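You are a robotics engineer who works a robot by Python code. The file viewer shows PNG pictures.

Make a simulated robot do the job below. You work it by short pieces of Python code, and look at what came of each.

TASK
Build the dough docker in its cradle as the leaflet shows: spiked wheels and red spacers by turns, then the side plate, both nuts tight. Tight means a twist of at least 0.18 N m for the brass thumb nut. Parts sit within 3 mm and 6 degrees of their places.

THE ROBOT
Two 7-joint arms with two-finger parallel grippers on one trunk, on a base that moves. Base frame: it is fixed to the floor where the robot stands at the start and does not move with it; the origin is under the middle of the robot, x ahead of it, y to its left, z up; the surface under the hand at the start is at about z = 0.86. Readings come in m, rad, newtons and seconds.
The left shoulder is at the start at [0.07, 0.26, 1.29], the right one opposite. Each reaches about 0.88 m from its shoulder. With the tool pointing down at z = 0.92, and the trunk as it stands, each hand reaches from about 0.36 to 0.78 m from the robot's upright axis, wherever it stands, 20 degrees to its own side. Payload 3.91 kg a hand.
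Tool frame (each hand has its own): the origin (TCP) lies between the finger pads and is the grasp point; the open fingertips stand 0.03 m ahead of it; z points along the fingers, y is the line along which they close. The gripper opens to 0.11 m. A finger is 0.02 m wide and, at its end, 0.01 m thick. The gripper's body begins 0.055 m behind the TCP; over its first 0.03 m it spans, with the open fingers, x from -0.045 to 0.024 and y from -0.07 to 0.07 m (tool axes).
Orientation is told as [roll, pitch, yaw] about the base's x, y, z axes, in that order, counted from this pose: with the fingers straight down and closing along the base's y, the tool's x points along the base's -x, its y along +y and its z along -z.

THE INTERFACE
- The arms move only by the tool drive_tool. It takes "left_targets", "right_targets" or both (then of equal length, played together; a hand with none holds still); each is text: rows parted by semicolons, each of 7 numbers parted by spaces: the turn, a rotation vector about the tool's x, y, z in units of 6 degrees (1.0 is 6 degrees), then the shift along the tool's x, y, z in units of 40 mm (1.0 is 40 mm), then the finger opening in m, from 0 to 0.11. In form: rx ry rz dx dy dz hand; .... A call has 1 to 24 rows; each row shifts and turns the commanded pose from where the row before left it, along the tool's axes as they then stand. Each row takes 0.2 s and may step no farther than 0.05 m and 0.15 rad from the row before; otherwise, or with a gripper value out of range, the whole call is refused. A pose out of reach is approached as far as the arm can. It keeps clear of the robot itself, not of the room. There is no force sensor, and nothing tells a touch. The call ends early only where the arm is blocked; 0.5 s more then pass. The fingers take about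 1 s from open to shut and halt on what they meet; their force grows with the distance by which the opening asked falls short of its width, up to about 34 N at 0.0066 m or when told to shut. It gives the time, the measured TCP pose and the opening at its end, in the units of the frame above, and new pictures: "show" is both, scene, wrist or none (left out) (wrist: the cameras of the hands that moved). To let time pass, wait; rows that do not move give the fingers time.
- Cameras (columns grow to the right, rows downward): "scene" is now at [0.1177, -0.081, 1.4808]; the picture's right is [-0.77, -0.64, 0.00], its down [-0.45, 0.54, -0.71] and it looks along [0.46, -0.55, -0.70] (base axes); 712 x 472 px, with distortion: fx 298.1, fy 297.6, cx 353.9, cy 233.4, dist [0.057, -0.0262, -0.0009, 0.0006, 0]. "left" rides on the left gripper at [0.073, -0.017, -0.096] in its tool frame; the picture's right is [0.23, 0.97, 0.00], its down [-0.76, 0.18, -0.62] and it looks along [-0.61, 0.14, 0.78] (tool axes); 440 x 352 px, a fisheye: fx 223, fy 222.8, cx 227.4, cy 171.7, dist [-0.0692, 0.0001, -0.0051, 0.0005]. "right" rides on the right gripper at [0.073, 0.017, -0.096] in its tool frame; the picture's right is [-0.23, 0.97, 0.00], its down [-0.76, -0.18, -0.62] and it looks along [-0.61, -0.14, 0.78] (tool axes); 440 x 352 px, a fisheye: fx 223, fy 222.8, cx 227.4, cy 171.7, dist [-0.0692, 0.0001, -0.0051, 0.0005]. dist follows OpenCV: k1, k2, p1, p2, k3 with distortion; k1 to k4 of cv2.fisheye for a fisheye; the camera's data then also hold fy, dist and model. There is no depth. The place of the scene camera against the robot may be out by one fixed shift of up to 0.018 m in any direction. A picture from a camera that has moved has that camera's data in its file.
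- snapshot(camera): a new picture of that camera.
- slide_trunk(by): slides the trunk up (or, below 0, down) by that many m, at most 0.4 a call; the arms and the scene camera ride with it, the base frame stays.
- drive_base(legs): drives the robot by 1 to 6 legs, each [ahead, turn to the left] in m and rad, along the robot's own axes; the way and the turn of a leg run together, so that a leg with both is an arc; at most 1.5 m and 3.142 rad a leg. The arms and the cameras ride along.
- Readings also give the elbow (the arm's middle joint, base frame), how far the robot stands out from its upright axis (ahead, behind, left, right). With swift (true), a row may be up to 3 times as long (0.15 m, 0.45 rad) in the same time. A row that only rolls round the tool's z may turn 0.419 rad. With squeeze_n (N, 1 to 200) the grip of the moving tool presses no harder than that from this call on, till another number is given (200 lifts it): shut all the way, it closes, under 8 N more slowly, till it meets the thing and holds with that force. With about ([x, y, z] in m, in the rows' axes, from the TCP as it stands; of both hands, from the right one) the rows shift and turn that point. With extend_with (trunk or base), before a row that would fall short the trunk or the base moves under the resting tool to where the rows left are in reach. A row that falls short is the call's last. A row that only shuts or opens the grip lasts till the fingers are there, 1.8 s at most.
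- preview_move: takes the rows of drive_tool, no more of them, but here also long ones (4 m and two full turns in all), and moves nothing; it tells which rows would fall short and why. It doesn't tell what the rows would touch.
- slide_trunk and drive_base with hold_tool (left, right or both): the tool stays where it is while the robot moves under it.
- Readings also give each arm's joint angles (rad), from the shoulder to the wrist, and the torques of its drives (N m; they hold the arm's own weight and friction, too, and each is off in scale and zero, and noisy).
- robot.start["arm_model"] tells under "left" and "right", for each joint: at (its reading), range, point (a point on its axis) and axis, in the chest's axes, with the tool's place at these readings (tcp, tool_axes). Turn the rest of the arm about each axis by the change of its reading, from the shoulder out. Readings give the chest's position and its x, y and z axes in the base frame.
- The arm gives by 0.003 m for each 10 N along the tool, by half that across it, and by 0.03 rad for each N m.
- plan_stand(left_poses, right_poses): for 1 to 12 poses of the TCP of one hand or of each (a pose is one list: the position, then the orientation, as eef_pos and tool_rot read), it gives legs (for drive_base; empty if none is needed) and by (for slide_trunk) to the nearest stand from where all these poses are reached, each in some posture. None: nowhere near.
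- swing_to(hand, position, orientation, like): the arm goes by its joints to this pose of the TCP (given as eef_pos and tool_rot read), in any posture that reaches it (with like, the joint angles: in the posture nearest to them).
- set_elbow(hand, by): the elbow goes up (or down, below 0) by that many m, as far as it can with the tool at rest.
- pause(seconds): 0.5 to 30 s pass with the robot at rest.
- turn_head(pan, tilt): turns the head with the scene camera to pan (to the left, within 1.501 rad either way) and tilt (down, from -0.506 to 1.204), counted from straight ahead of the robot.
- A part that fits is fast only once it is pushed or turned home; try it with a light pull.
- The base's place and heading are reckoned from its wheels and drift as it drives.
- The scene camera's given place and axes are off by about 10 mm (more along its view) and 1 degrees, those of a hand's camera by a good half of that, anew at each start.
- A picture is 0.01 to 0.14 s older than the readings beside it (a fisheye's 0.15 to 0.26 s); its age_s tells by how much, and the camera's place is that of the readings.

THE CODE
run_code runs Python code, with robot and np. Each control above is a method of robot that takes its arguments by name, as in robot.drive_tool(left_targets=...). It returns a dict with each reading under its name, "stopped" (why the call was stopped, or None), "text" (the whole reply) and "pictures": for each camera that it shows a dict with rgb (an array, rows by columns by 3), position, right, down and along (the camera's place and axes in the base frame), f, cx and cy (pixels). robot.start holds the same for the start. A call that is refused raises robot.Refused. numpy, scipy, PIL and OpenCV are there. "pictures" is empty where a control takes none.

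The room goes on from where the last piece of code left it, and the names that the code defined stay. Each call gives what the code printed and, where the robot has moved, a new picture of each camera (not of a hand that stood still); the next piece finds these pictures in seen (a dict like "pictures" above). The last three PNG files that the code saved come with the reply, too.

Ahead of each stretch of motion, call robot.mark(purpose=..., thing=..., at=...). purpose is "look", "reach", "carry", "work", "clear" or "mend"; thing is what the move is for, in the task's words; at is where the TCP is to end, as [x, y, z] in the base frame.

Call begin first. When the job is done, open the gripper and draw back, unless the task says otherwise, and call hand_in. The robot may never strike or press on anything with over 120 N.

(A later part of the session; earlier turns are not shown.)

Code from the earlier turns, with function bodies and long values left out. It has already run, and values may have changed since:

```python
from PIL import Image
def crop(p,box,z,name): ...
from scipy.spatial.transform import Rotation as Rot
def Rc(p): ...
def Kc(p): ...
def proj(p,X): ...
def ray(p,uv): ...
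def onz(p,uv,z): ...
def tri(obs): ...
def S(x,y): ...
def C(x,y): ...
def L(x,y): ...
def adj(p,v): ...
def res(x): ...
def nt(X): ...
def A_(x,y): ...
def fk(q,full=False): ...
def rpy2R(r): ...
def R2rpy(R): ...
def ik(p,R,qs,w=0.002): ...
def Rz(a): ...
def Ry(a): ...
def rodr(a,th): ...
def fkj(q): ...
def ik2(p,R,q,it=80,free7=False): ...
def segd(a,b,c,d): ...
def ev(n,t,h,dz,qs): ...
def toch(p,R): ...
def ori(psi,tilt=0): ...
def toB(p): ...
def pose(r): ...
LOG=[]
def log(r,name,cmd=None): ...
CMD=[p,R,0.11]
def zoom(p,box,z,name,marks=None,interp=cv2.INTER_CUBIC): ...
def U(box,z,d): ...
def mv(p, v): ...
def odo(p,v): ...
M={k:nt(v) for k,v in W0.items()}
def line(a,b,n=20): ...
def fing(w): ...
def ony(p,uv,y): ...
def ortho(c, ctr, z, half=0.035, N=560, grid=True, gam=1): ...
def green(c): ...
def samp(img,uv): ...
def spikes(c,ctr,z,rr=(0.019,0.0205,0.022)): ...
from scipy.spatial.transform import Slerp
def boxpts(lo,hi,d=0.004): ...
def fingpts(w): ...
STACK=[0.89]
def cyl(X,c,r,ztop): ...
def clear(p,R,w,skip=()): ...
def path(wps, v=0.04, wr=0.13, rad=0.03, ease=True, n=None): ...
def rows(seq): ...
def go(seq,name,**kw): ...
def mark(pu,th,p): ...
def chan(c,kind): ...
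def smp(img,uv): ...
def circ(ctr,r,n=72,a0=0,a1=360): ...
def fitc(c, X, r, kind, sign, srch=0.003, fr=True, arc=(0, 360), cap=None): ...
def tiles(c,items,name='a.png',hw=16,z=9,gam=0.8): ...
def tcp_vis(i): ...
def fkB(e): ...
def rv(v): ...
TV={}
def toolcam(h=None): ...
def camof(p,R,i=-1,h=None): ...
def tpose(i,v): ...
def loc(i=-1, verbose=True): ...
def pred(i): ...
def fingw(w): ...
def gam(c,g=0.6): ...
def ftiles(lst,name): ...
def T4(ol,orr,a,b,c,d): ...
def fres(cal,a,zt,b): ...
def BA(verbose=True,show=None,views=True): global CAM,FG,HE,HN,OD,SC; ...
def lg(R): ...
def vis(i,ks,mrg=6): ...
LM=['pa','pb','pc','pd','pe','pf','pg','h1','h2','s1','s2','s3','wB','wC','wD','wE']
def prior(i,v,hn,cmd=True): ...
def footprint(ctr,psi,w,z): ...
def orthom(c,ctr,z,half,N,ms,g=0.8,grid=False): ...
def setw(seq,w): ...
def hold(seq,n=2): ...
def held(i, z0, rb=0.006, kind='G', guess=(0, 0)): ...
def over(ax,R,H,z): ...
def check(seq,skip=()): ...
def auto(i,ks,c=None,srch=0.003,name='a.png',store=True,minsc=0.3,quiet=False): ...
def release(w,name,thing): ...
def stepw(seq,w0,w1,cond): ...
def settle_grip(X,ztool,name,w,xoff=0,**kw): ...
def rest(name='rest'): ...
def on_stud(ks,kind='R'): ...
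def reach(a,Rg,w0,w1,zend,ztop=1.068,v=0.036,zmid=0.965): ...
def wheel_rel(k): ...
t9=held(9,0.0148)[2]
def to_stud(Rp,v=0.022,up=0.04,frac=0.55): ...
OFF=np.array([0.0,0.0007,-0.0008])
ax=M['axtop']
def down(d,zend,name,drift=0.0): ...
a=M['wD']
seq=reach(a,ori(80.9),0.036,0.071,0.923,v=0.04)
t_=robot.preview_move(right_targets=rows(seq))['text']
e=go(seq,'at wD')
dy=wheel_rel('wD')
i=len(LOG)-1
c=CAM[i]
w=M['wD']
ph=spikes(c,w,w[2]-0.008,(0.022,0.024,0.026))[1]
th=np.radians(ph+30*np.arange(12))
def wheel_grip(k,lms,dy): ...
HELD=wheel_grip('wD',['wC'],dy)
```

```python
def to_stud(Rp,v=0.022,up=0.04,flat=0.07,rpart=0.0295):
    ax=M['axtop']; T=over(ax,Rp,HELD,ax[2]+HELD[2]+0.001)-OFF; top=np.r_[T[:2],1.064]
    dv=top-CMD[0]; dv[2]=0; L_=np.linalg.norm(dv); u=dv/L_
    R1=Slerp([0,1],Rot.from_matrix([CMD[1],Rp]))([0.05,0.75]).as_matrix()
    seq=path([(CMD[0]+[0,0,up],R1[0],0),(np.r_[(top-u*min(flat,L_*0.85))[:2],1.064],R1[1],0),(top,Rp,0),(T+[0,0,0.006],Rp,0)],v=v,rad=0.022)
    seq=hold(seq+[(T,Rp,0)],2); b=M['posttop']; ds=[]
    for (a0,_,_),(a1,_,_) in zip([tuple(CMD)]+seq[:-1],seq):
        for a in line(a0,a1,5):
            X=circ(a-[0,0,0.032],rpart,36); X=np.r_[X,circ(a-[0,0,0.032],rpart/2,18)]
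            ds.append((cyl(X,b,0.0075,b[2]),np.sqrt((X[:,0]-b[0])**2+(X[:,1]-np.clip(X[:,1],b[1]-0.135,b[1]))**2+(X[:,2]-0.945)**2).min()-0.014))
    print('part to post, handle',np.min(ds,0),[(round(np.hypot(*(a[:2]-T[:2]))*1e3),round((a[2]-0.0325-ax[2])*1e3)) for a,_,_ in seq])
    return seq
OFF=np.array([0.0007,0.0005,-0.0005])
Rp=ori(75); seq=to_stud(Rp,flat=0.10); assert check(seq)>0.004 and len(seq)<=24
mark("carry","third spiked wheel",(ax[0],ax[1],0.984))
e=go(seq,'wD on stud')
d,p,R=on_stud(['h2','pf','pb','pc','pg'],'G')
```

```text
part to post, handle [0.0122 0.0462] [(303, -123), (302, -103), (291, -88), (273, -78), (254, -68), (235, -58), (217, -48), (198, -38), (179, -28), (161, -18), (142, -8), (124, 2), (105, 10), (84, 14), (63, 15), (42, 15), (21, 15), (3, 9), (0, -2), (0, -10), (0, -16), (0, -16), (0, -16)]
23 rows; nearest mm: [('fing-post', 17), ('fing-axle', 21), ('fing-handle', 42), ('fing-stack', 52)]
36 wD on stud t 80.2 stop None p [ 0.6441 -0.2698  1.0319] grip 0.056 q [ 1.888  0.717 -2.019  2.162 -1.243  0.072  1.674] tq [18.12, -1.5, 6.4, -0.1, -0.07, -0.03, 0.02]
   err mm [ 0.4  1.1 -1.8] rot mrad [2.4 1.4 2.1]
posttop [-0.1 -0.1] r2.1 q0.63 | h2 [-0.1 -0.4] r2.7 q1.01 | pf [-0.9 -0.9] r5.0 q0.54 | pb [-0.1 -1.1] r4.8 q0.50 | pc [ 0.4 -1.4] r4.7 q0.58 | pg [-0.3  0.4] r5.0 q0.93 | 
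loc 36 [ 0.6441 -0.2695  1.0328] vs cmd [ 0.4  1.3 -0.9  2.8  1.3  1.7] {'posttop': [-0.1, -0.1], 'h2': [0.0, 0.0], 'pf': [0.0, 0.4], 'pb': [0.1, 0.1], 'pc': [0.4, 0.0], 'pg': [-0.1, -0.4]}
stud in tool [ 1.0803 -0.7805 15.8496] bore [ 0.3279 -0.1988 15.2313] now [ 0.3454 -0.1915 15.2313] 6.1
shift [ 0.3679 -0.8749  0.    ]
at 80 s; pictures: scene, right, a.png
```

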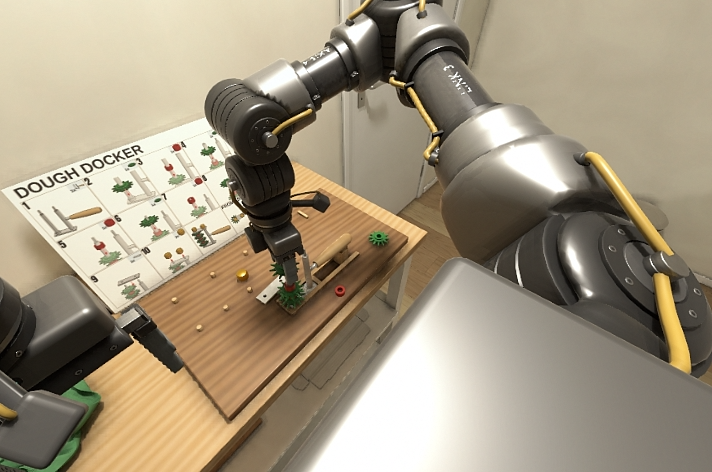

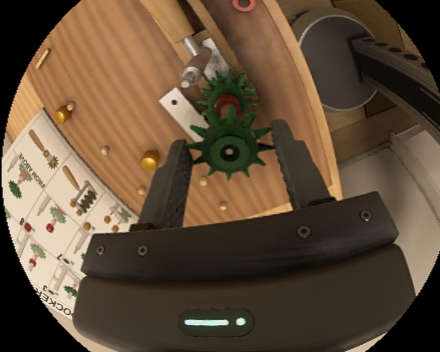

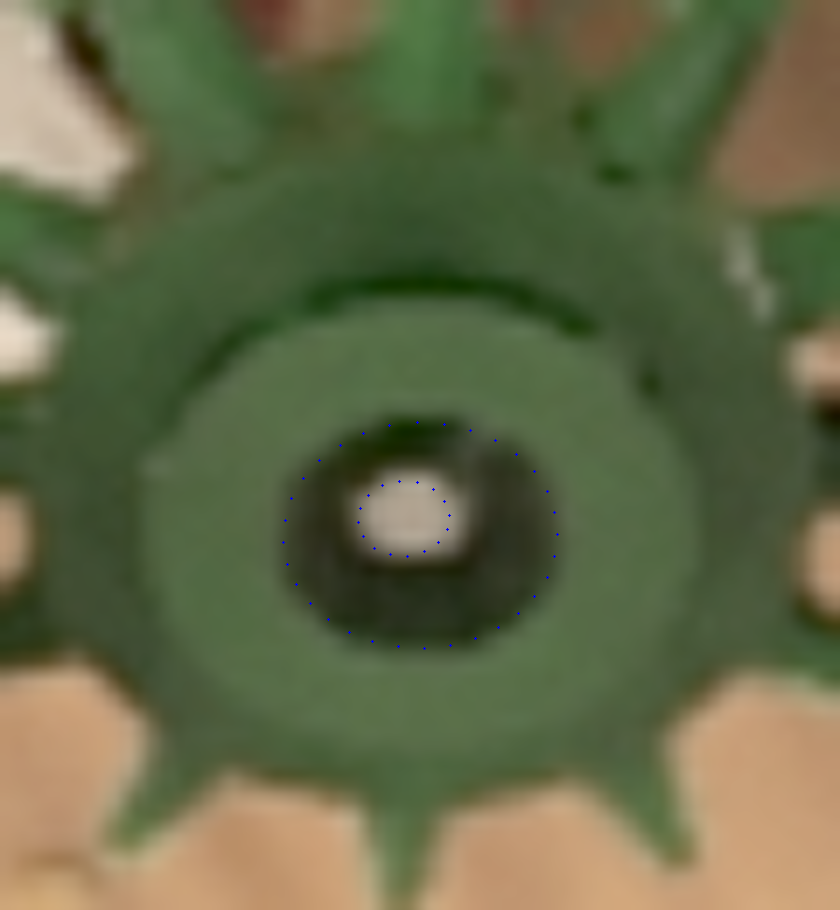

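```python
e=down(np.array([0.0001,-0.0008,0]),0.985,'wD')
```

```text
[1.0317 1.0267 1.0207 1.0127 1.0017 0.9897 0.985  0.985 ]
8 rows; nearest mm: [('fing-stack', 3), ('fing-axle', 21), ('body-axle', 23), ('fing-handle', 28)]
37 wD down t 82.2 stop None p [ 0.6452 -0.2724  0.9843] grip 0.056 q [ 1.787  0.703 -2.068  2.114 -1.18  -0.037  1.632] tq [19.23, -1.42, 6.43, 0.43, -0.47, -0.02, 0.08]
   err mm [ 1.3 -0.7 -0.7] rot mrad [3.4 1.2 2.1]
at 82 s; pictures: scene, right, a.png
```

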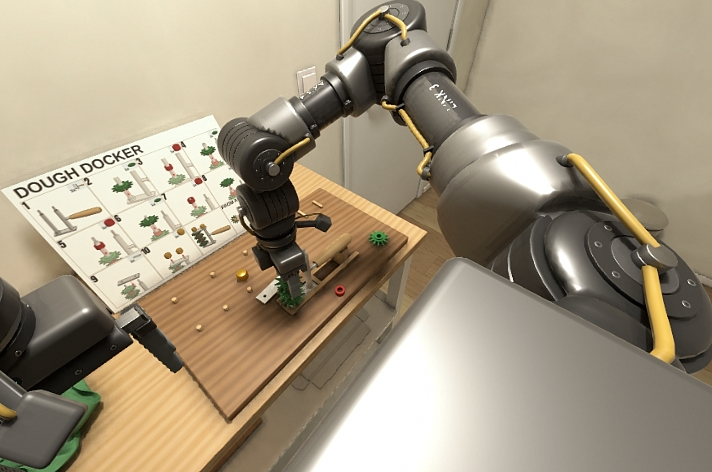

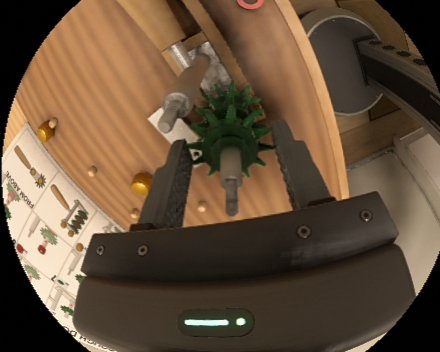

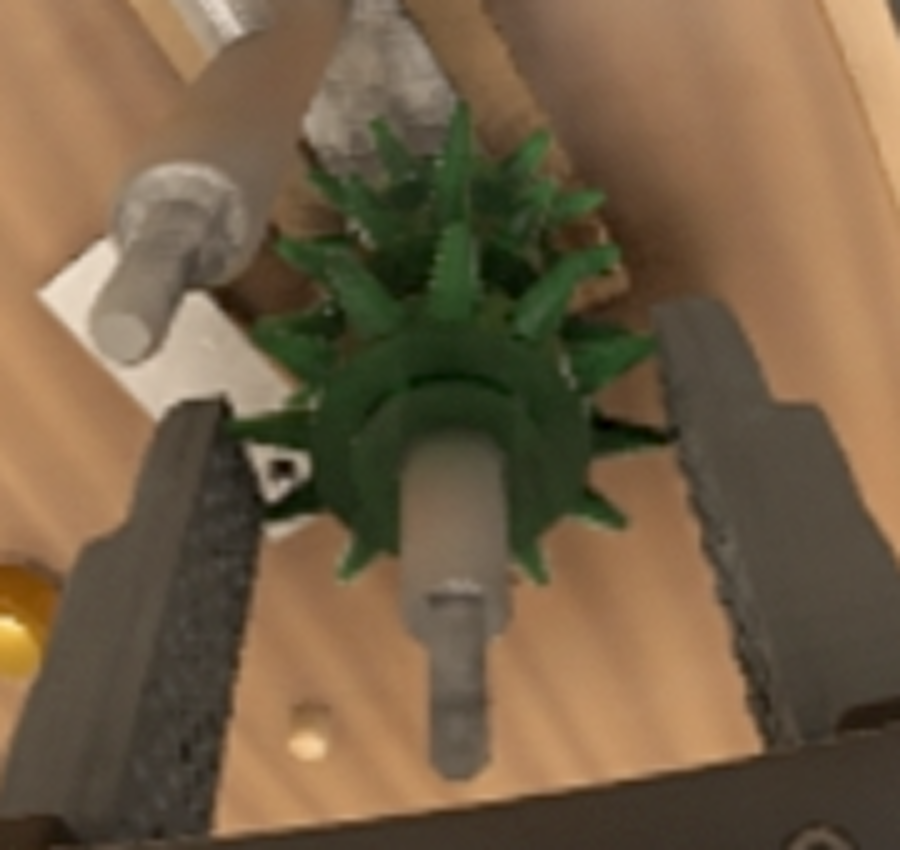

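```python
mark("clear","third spiked wheel",CMD[0])
e=go([(CMD[0].copy(),CMD[1],0.068)],'release wD')
STACK[0]=0.966; a=M['s1']
for psi in (25,35,45):
    d=clear(np.r_[a[:2],0.916],ori(psi),0.037); print(psi,[(k,round(v*1e3)) for k,v in sorted(d.items(),key=lambda x:x[1])[:4]], ik2(*toch(np.r_[a[:2],0.916],ori(psi)),LOG[-1]['q'],free7=True))
seq=reach(a,ori(33),0.068,0.037,0.920,ztop=1.064); check(seq)
print(robot.preview_move(right_targets=rows(seq))['text'])
```

```text
38 release wD t 82.8 stop None p [ 0.6454 -0.2727  0.9846] grip 0.0677 q [ 1.787  0.705 -2.066  2.114 -1.18  -0.035  1.632] tq [18.05, -1.78, 6.12, -0.02, 0.02, -0.09, 0.02]
   err mm [ 1.6 -1.1 -0.4] rot mrad [3.4 1.2 2.1]
25 [('body-handle', 15), ('body-post', 19), ('body-stack', 24), ('fing-handle', 27)] (array([ 1.52  ,  1.0069, -1.9655,  2.1838, -1.2203, -0.269 ,  2.2812]), np.float64(1.8188616860189152e-16))
35 [('body-handle', 13), ('body-post', 19), ('fing-handle', 22), ('body-stack', 30)] (array([ 1.52  ,  1.0069, -1.9655,  2.1837, -1.2203, -0.269 ,  2.1067]), np.float64(9.277331606035167e-17))
45 [('body-handle', 12), ('body-post', 16), ('fing-handle', 19), ('body-stack', 34)] (array([ 1.52  ,  1.0069, -1.9654,  2.1837, -1.2203, -0.269 ,  1.9321]), np.float64(9.9395117087099e-17))
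15 rows; nearest mm: [('fing-stack', 5), ('fing-post', 15), ('body-handle', 17), ('body-post', 19)]
every row is in reach
at 83 s; pictures: scene, right
```

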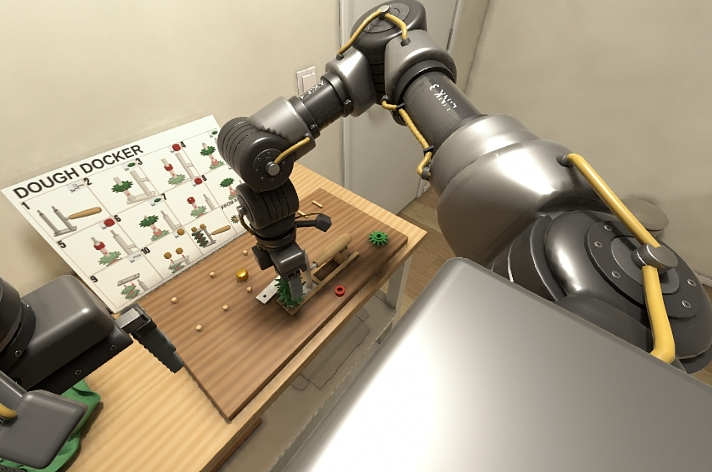

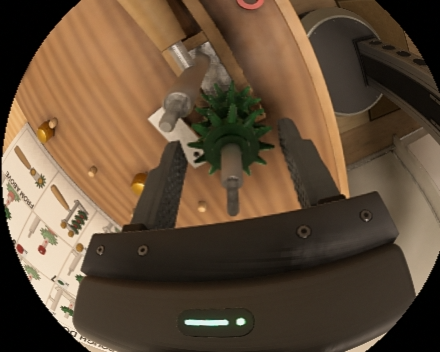

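```python
c=CAM[33]; rr_=ray(c,(404.3,217.8))[0]; X=c['position']+rr_*(0.6445-c['position'][0])/rr_[0]; print('handle end',X)
assert X[2]<0.950
mark("reach","third red spacer",(a[0],a[1],0.916))
e=go(seq,'at s1')
c=pred(-1); zoom(c,(40,0,420,250),4,'b.png',[proj(c,list(M.values()))])
zoom(e['scene'],(250,230,350,330),8,'c.png')
```

```text
handle end [ 0.6445 -0.461   0.9446]
39 at s1 t 86.1 stop None p [ 0.5824 -0.3545  0.9204] grip 0.0384 q [ 1.639  0.97  -2.135  2.189 -1.127 -0.251  2.157] tq [15.4, -0.62, 5.45, 2.0, -0.06, 0.04, 0.09]
   err mm [1.4 0.3 0.4] rot mrad [-1.6  2.5 -1.9]
at 86 s; pictures: scene, right, b.png, c.png
```

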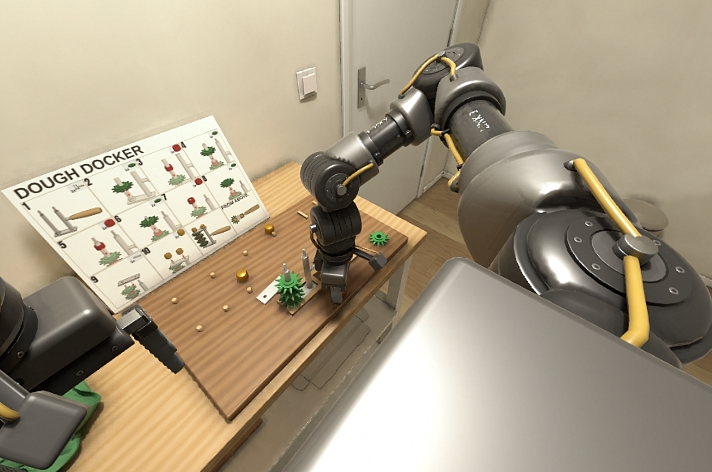

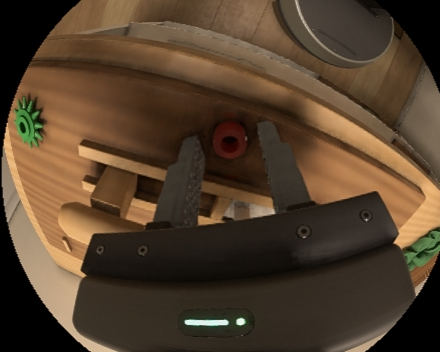

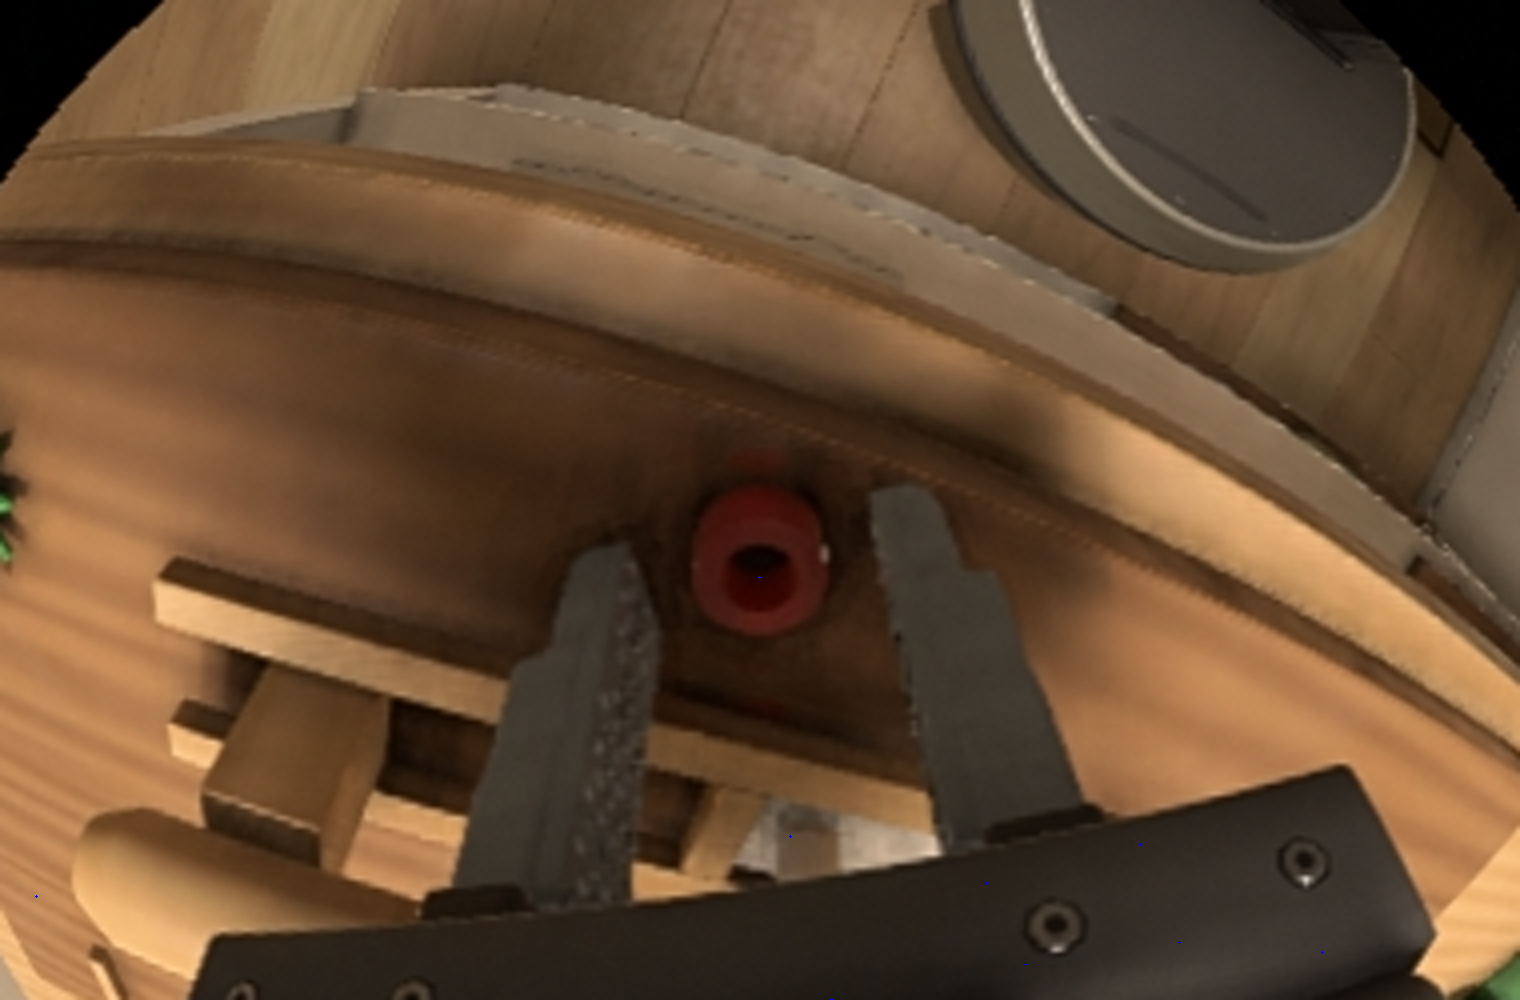

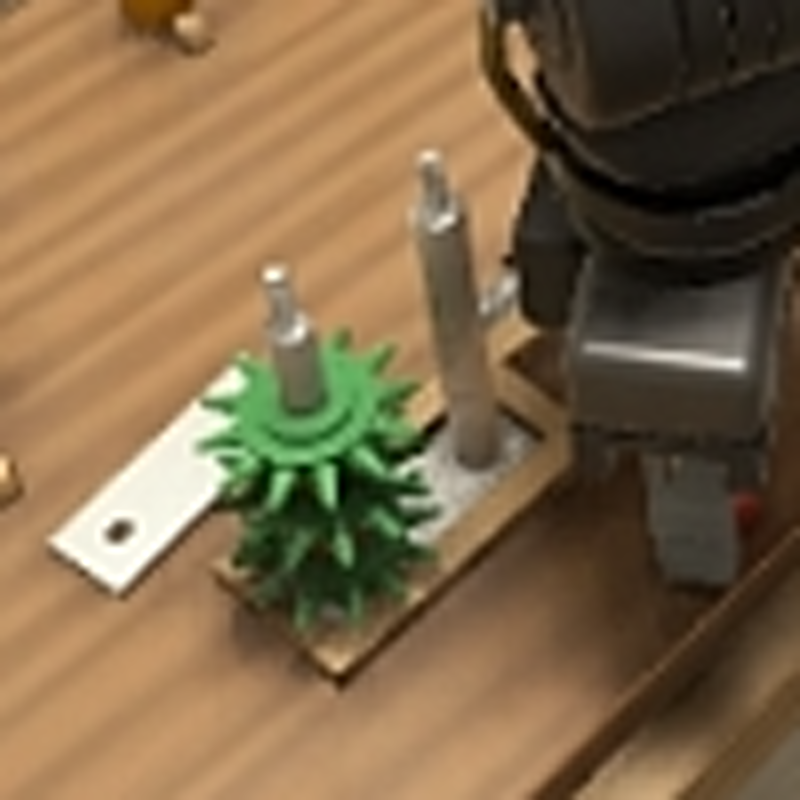

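```python
auto(-1,['s1','wC'],None,0.002); p,R=loc()
e=settle_grip(M['s1'],0.0205,'grip s1',0.037)
i=len(LOG)-1; auto(-1,['wC'],None,0.002,None); p,R=loc()
z0=(R.T@(M['s1']-p))[2]; ct,rr,tc=held(-1,z0,0.006,'R'); HELD=ct; print(HELD*1e3,rr)
zoom(gam(tc,0.7),(185,105,280,185),8,'b.png',[proj(tc,circ(ct,rr,24)),proj(tc,circ(ct,0.011,36))])
Rp=ori(60); seq=to_stud(Rp,v=0.03,up=0.09,flat=0.09,rpart=0.011); check(seq)
```

```text
s1 [0.4 0.1] r6.1 q0.49 | wC [0.3 0.4] r5.9 q0.76 | 
loc 39 [ 0.5816 -0.3543  0.9202] vs cmd [ 0.6  0.5  0.2 -1.8  2.9 -2.1] {'s1': [0.0, -0.0], 'wC': [-0.1, -0.0]}
shift [ 0.7203 -0.0994  4.0079]
40 grip s1 t 88.2 stop None p [ 0.5819 -0.3553  0.917 ] grip 0.0212 q [ 1.627  0.972 -2.135  2.183 -1.121 -0.257  2.15 ] tq [14.73, 0.17, 5.37, 1.57, -0.06, 0.06, 0.07]
   err mm [ 1.5 -0.   1. ] rot mrad [ 0.   3.6 -1.9]
wC [ 0.5 -0.4] r5.8 q0.76 | 
loc 40 [ 0.5813 -0.3548  0.9165] vs cmd [ 0.8  0.4  0.5 -0.   3.  -3.1] {'wC': [0.0, -0.1]}
[ 0.6404 -0.0729 20.7455] 0.005636124173458853
part to post, handle [0.0192 0.039 ] [(106, -118), (106, -90), (106, -62), (103, -37), (98, -14), (89, 6), (70, 14), (42, 15), (12, 14), (0, 5), (0, -4), (0, -10), (0, -10), (0, -10)]
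14 rows; nearest mm: [('fing-axle', 7), ('fing-post', 18), ('body-post', 20), ('body-handle', 21)]
at 88 s; pictures: scene, right, a.png, b.png
```

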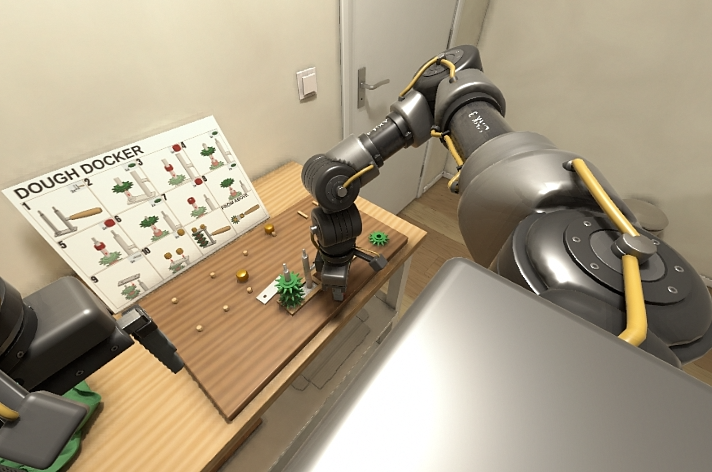

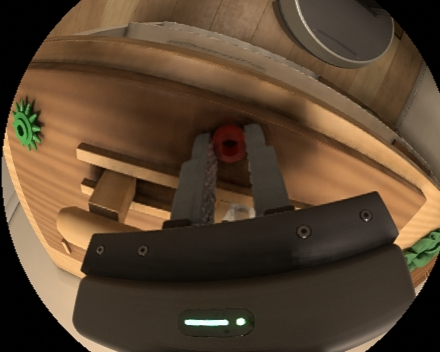

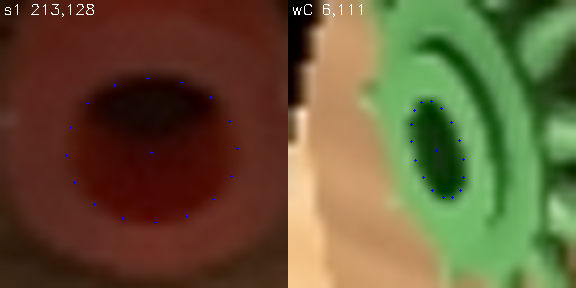

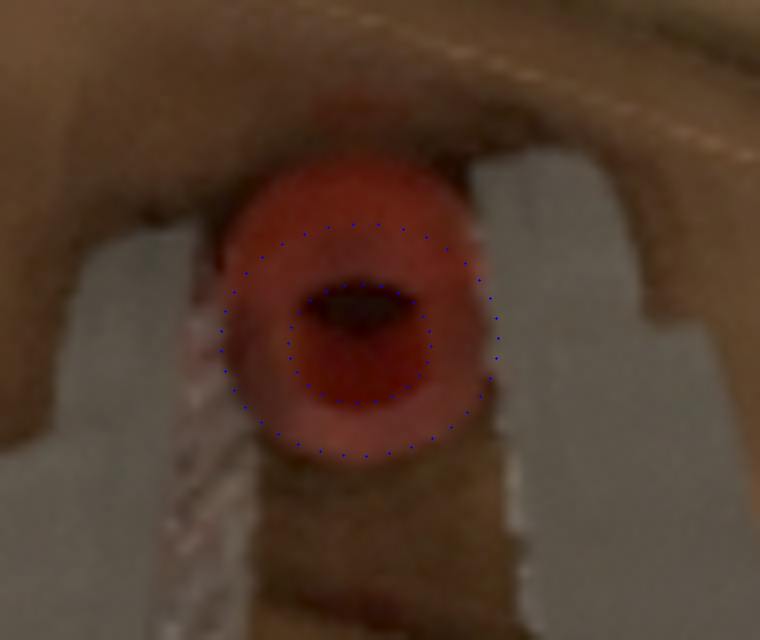

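```python
HELD[0]=0.0003
seq=to_stud(Rp,v=0.03,up=0.09,flat=0.09,rpart=0.011)
mark("carry","third red spacer",(ax[0],ax[1],1.0))
e=go(seq,'s1 on stud')
d,p,R=on_stud(['h2','pf','pb','pc','pg'],'R')
```

```text
part to post, handle [0.0192 0.039 ] [(106, -118), (106, -90), (106, -62), (103, -37), (97, -14), (89, 6), (70, 14), (42, 15), (12, 14), (0, 5), (0, -4), (0, -10), (0, -10), (0, -10)]
41 s1 on stud t 91.1 stop None p [ 0.6436 -0.2699  1.0395] grip 0.0212 q [ 1.915  0.717 -2.039  2.168 -1.229  0.08   1.943] tq [18.19, -1.74, 6.4, -0.28, -0.01, -0.04, 0.09]
   err mm [-0.3  1.   0.3] rot mrad [ 3.5 -2.  -3.1]
posttop [-0.1  0.9] r2.1 q0.62 | h2 [-0.3  0.8] r2.6 q0.97 | pf [-0.4  0.7] r4.6 q0.56 | pb [-0.5  1. ] r4.7 q0.58 | pc(NO) [ 1.9 -1.9] r2.1 q0.57 | pg [0.1 1.8] r5.1 q0.85 | 
loc 41 [ 0.6436 -0.2709  1.0392] vs cmd [-0.3  0.1  0.   3.1 -1.5 -3. ] {'posttop': [0.0, -0.1], 'h2': [-0.0, 0.1], 'pf': [0.1, 0.2], 'pb': [-0.2, 0.0], 'pg': [-0.3, -0.5]}
stud in tool [-0.5113 -0.7404 22.2526] bore [ 0.3    -0.0729 20.7455] now [-0.1555 -0.2313 20.7455] 5.3
shift [0.9872 0.3706 0.    ]
at 91 s; pictures: scene, right, a.png
```

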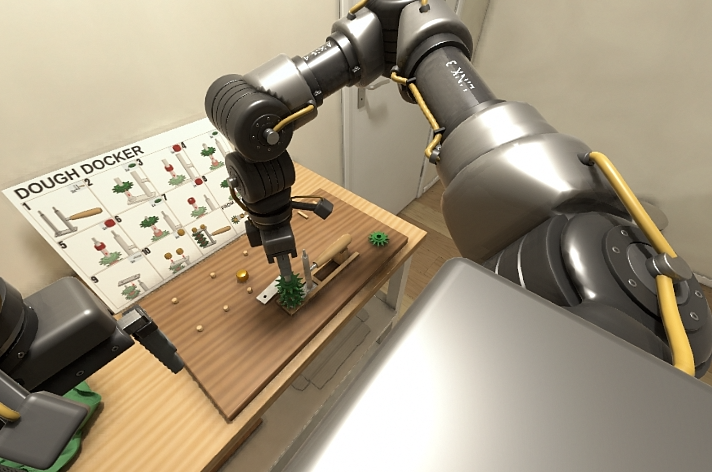

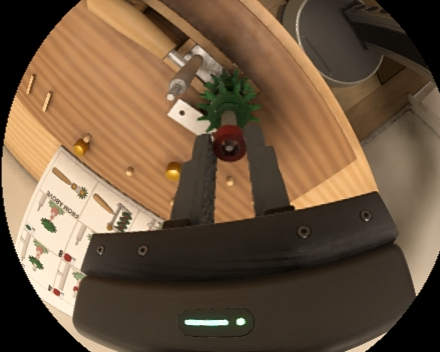

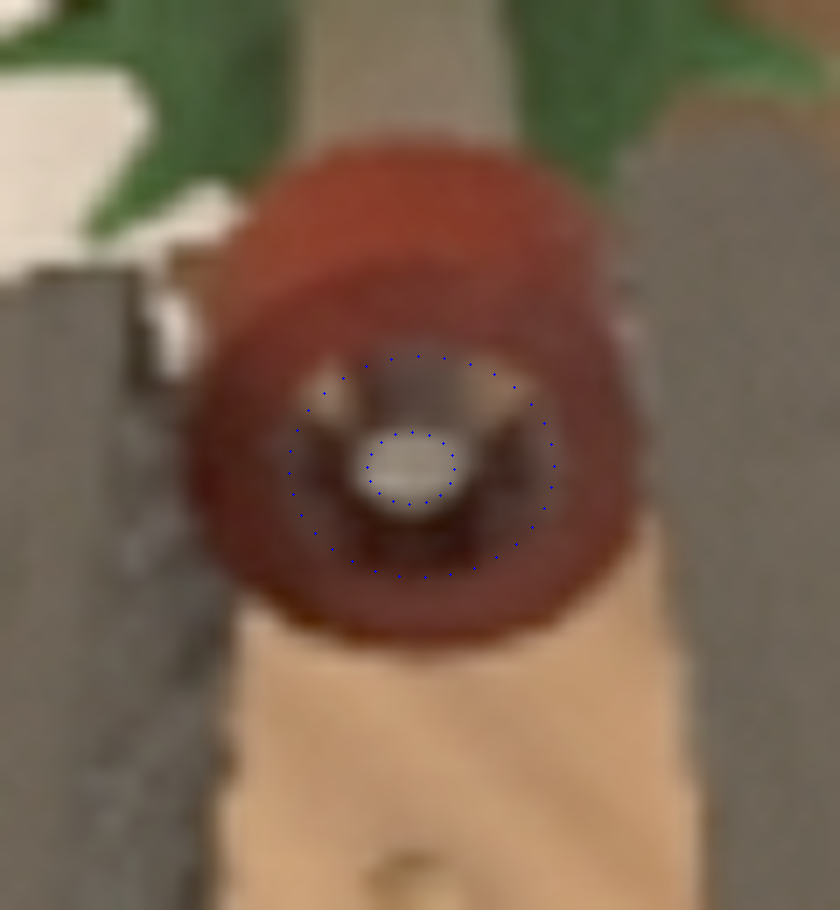

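```python
e=down(np.array([0.0007,0.0005,0]),1.0015,'s1')
```

```text
[1.0372 1.0322 1.0262 1.0182 1.0072 1.0015 1.0015]
7 rows; nearest mm: [('fing-axle', 5), ('fing-stack', 6), ('fing-post', 27), ('fing-handle', 29)]
42 s1 down t 92.7 stop None p [ 0.6456 -0.2707  1.0003] grip 0.0212 q [ 1.84   0.698 -2.084  2.131 -1.175 -0.002  1.916] tq [18.29, -1.88, 6.04, -0.14, -0.03, -0.17, 0.03]
   err mm [ 1.  -0.3 -1.2] rot mrad [ 3.5 -2.  -3.1]
at 93 s; pictures: scene, right, a.png
```

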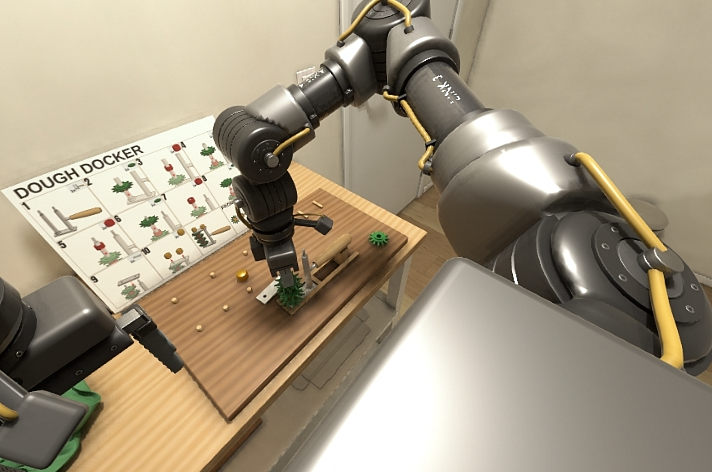

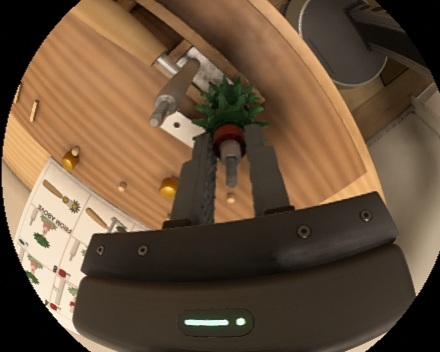

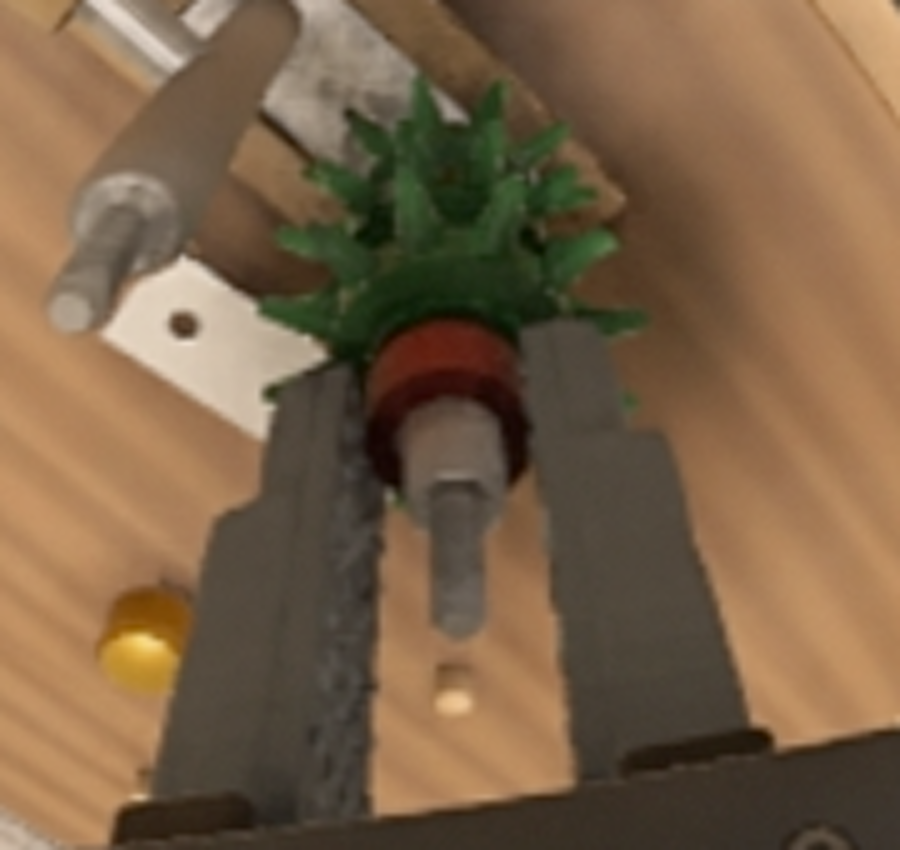

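```python
mark("clear","third red spacer",CMD[0])
e=go([(CMD[0].copy(),CMD[1],0.036)],'release s1')
STACK[0]=0.966; a=M['wC']
seq=reach(a,ori(79.7),0.036,0.069,0.922,v=0.04); assert check(seq)>0.004
t_=robot.preview_move(right_targets=rows(seq))['text']; print(t_); assert t_.startswith('every')
mark("reach","fourth spiked wheel",(a[0],a[1],0.915))
e=go(seq,'at wC')
c=pred(-1); zoom(c,(40,0,420,250),4,'b.png',[proj(c,list(M.values()))])
zoom(e['scene'],(250,230,350,330),8,'c.png')
auto(-1,['wC'],None,0.003,None); p,R=loc(); dy=wheel_rel('wC')
```

```text
43 release s1 t 93.3 stop None p [ 0.6446 -0.2692  1.0016] grip 0.0365 q [ 1.841  0.698 -2.082  2.135 -1.175  0.     1.92 ] tq [17.83, -1.8, 6.02, -0.27, 0.01, -0.05, 0.02]
   err mm [0.  1.3 0.1] rot mrad [ 3.5 -2.  -3.1]
17 rows; nearest mm: [('fing-axle', 12), ('fing-stack', 16), ('fing-post', 22), ('fing-handle', 36)]
every row is in reach
44 at wC t 96.8 stop None p [ 0.6135 -0.5488  0.9188] grip 0.0693 q [ 1.695  1.279 -2.133  1.714 -1.129 -0.026  0.604] tq [13.02, -1.67, 6.48, 0.4, -0.04, -0.1, 0.09]
   err mm [-0.1 -3.8 -3.2] rot mrad [-1.6  2.3  3. ]
wC [ 0.5 -0. ] r6.1 q0.64 | 
loc 44 [ 0.6127 -0.5472  0.9191] vs cmd [-0.9 -2.2 -2.9 -2.2  2.9  3.9] {'wC': [0.0, -0.0]}
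in tool [-2.4111 -0.5268 19.4462] (np.int64(12), np.float64(4.497365633646647)) yaw to add -0.42441548278901564 px [[229.9063 152.7603]]
at 97 s; pictures: scene, right, b.png, c.png
```

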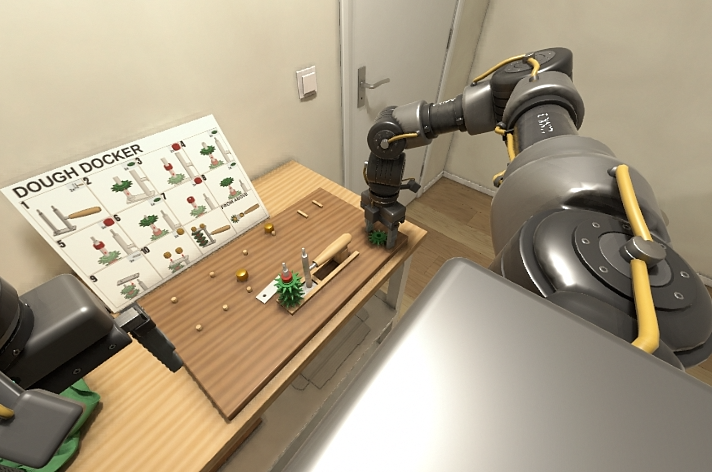

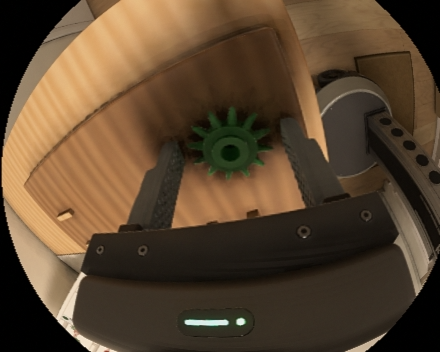

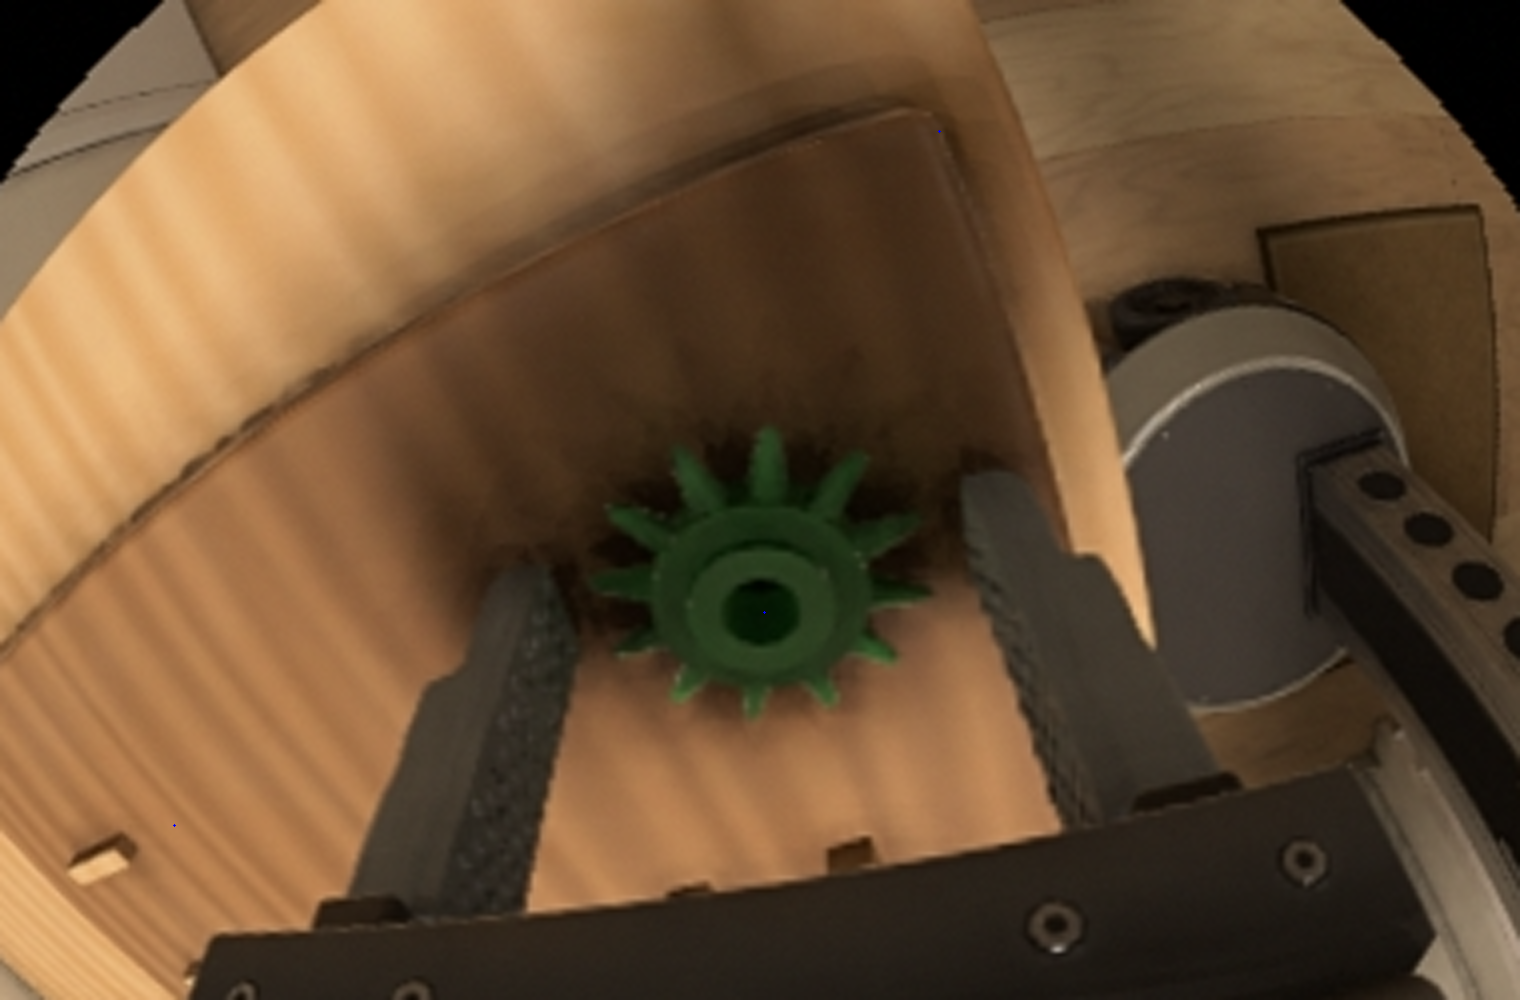

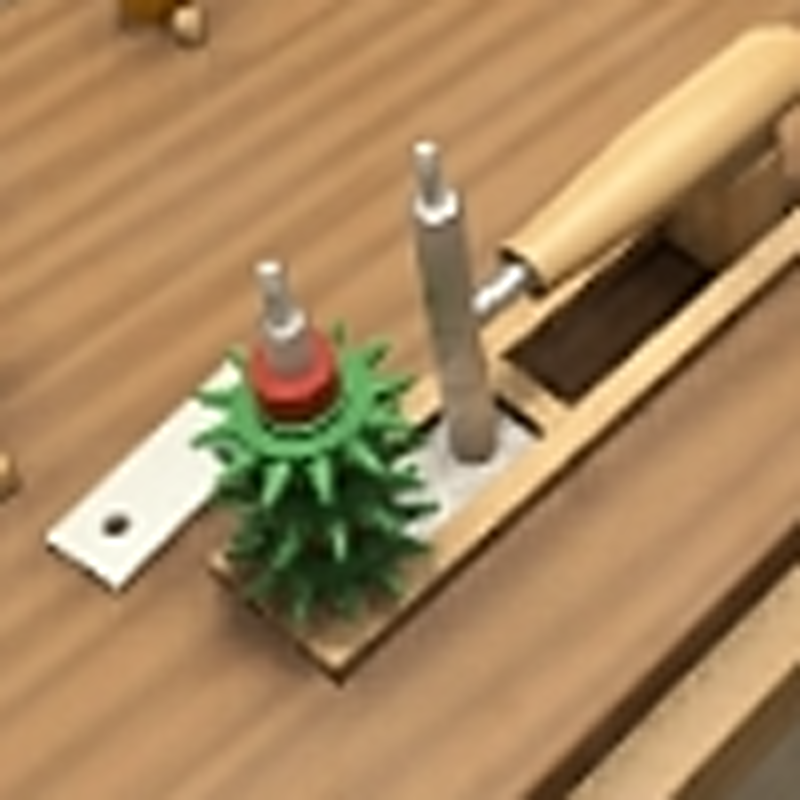

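```python
HELD=wheel_grip('wC',[],dy) if False else None
k='wC'
i=len(LOG)-1; p,R=tpose(i,TV[i]); t=R.T@(M[k]-p); d=np.array([t[0]+0.0003,t[1],t[2]-0.0158]); print('shift',d*1e3)
c_=CMD[0]+R@d; Rg=Rz(np.radians(dy))@CMD[1]
go([(c_,Rg,0.063)]*3,'down '+k)
auto(-1,[k],None,0.002,None); p,R=loc(); t=R.T@(M[k]-p); ct,rr,tc=held(-1,t[2]); print('in tool',t*1e3,ct*1e3,proj(tc,ct))
```

```text
shift [-2.1111 -0.5268  3.6462]
45 down wC t 97.5 stop None p [ 0.6131 -0.5422  0.9154] grip 0.0632 q [ 1.682  1.271 -2.133  1.716 -1.119 -0.031  0.621] tq [12.13, -2.15, 6.48, 0.15, 0.01, 0.01, 0.0]
   err mm [-1.3  0.8 -2.9] rot mrad [-0.4  3.1  3.4]
wC [-0.4  1.7] r6.1 q0.64 | 
loc 45 [ 0.6138 -0.5438  0.9156] vs cmd [-0.7 -0.8 -2.8 -0.6  2.7  3.4] {'wC': [-0.1, -0.1]}
in tool [ 1.1905 -0.0475 15.9141] [ 1.0904 -0.0062 15.9141] [[229.5684 151.2668]]
at 98 s; pictures: scene, right
```

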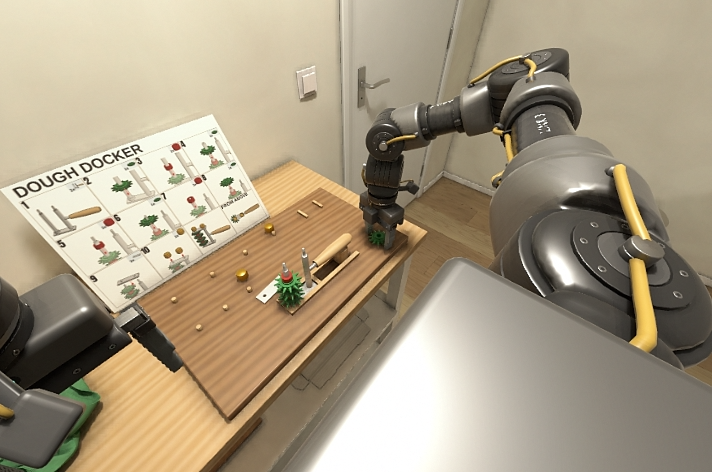

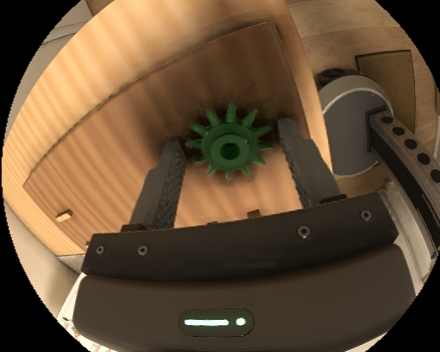

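```python
e=rest(); auto(-1,[k],None,0.002,None); p,R=loc(); t=R.T@(M[k]-p); ct,rr,tc=held(-1,t[2]); print('in tool',t*1e3,ct*1e3,proj(tc,ct))
```

```text
46 rest t 98.0 stop None p [ 0.613  -0.5422  0.9154] grip 0.0632 q [ 1.682  1.271 -2.133  1.716 -1.119 -0.031  0.621] tq [12.97, -1.27, 6.52, 0.12, -0.11, -0.03, 0.05]
   err mm [-1.4  0.8 -2.9] rot mrad [-0.4  3.1  3.4]
wC [-0.5  1.4] r6.1 q0.63 | 
loc 46 [ 0.6138 -0.5436  0.9157] vs cmd [-0.7 -0.6 -2.7 -0.5  2.8  3.5] {'wC': [-0.1, -0.1]}
in tool [ 1.3628 -0.0905 16.0113] [ 1.3056 -0.0237 16.0113] [[229.461  150.9018]]
at 98 s; pictures: scene
```

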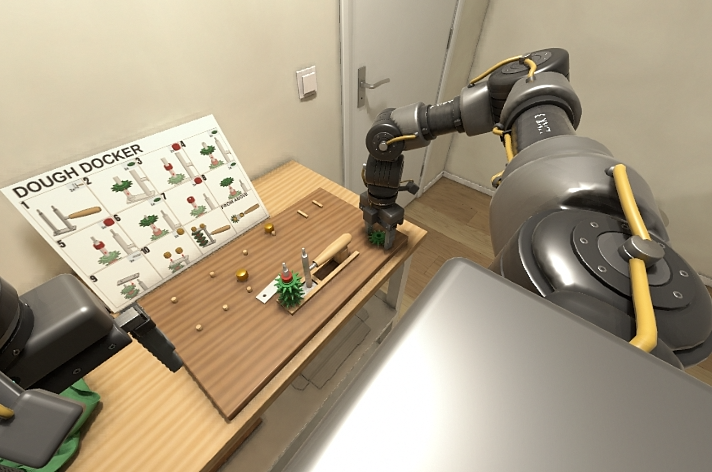

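```python
c_=CMD[0]+R@np.array([0.001,0,0.0003])
go([(c_,Rg,0.063)]*3,'centre wC')
auto(-1,[k],None,0.002,None); p,R=loc(); t=R.T@(M[k]-p); ct,rr,tc=held(-1,t[2]); print('in tool',t*1e3,ct*1e3,proj(tc,ct))
if -0.001<ct[0]<0.0004:
    go([(c_,Rg,0.0)]*2,'grip wC'); ct,rr,tc=held(-1,t[2]); HELD=ct; print(ct*1e3,proj(tc,ct))
    Image.fromarray(np.hstack([zoom(gam(x,0.7),(170,95,290,195),6,None) for x in (t9,tc)])).save('a.png')
```

```text
47 centre wC t 98.7 stop None p [ 0.6129 -0.5423  0.9154] grip 0.0632 q [ 1.684  1.271 -2.133  1.716 -1.119 -0.031  0.621] tq [12.61, -1.67, 6.47, 0.19, -0.06, -0.02, 0.04]
   err mm [-1.4  1.7 -2.6] rot mrad [-0.4  3.1  3.4]
wC [-0.6  1.2] r6.1 q0.63 | 
loc 47 [ 0.6137 -0.5437  0.9158] vs cmd [-0.5  0.3 -2.2 -0.5  2.7  3.3] {'wC': [-0.1, -0.1]}
in tool [ 1.2547 -0.1199 16.1209] [ 1.1975 -0.0414 16.1209] [[229.4694 150.9499]]
at 99 s; pictures: scene
```

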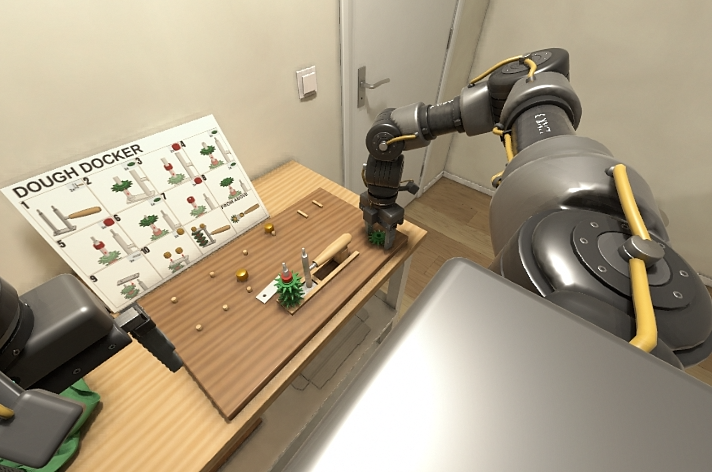

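```python
c_=CMD[0]+R@np.array([0.001,0,0.0])
go([(c_,Rg,0.063)]*3,'centre wC')
auto(-1,[k],None,0.002,None); p,R=loc(); t=R.T@(M[k]-p); ct,rr,tc=held(-1,t[2]); print('in tool',t*1e3,ct*1e3,proj(tc,ct))
if -0.001<ct[0]<0.0004:
    go([(c_,Rg,0.0)]*2,'grip wC'); ct,rr,tc=held(-1,t[2]); HELD=ct; print(ct*1e3,proj(tc,ct))
    Image.fromarray(np.hstack([zoom(gam(x,0.7),(170,95,290,195),6,None) for x in (t9,tc)])).save('a.png')
```

```text
48 centre wC t 99.4 stop None p [ 0.6131 -0.5425  0.9151] grip 0.0632 q [ 1.682  1.271 -2.133  1.714 -1.119 -0.031  0.621] tq [12.36, -2.24, 6.36, 0.12, -0.07, -0.04, 0.06]
   err mm [-1.   2.4 -2.9] rot mrad [-0.4  3.1  3.4]
wC [-0.5  1.1] r6.2 q0.63 | 
loc 48 [ 0.6138 -0.5439  0.9156] vs cmd [-0.3  1.  -2.4 -0.4  2.7  3.3] {'wC': [-0.1, -0.0]}
in tool [ 1.0615 -0.0515 15.9373] [ 1.0031 -0.0005 15.9373] [[229.6081 151.3585]]
at 99 s; pictures: scene
```

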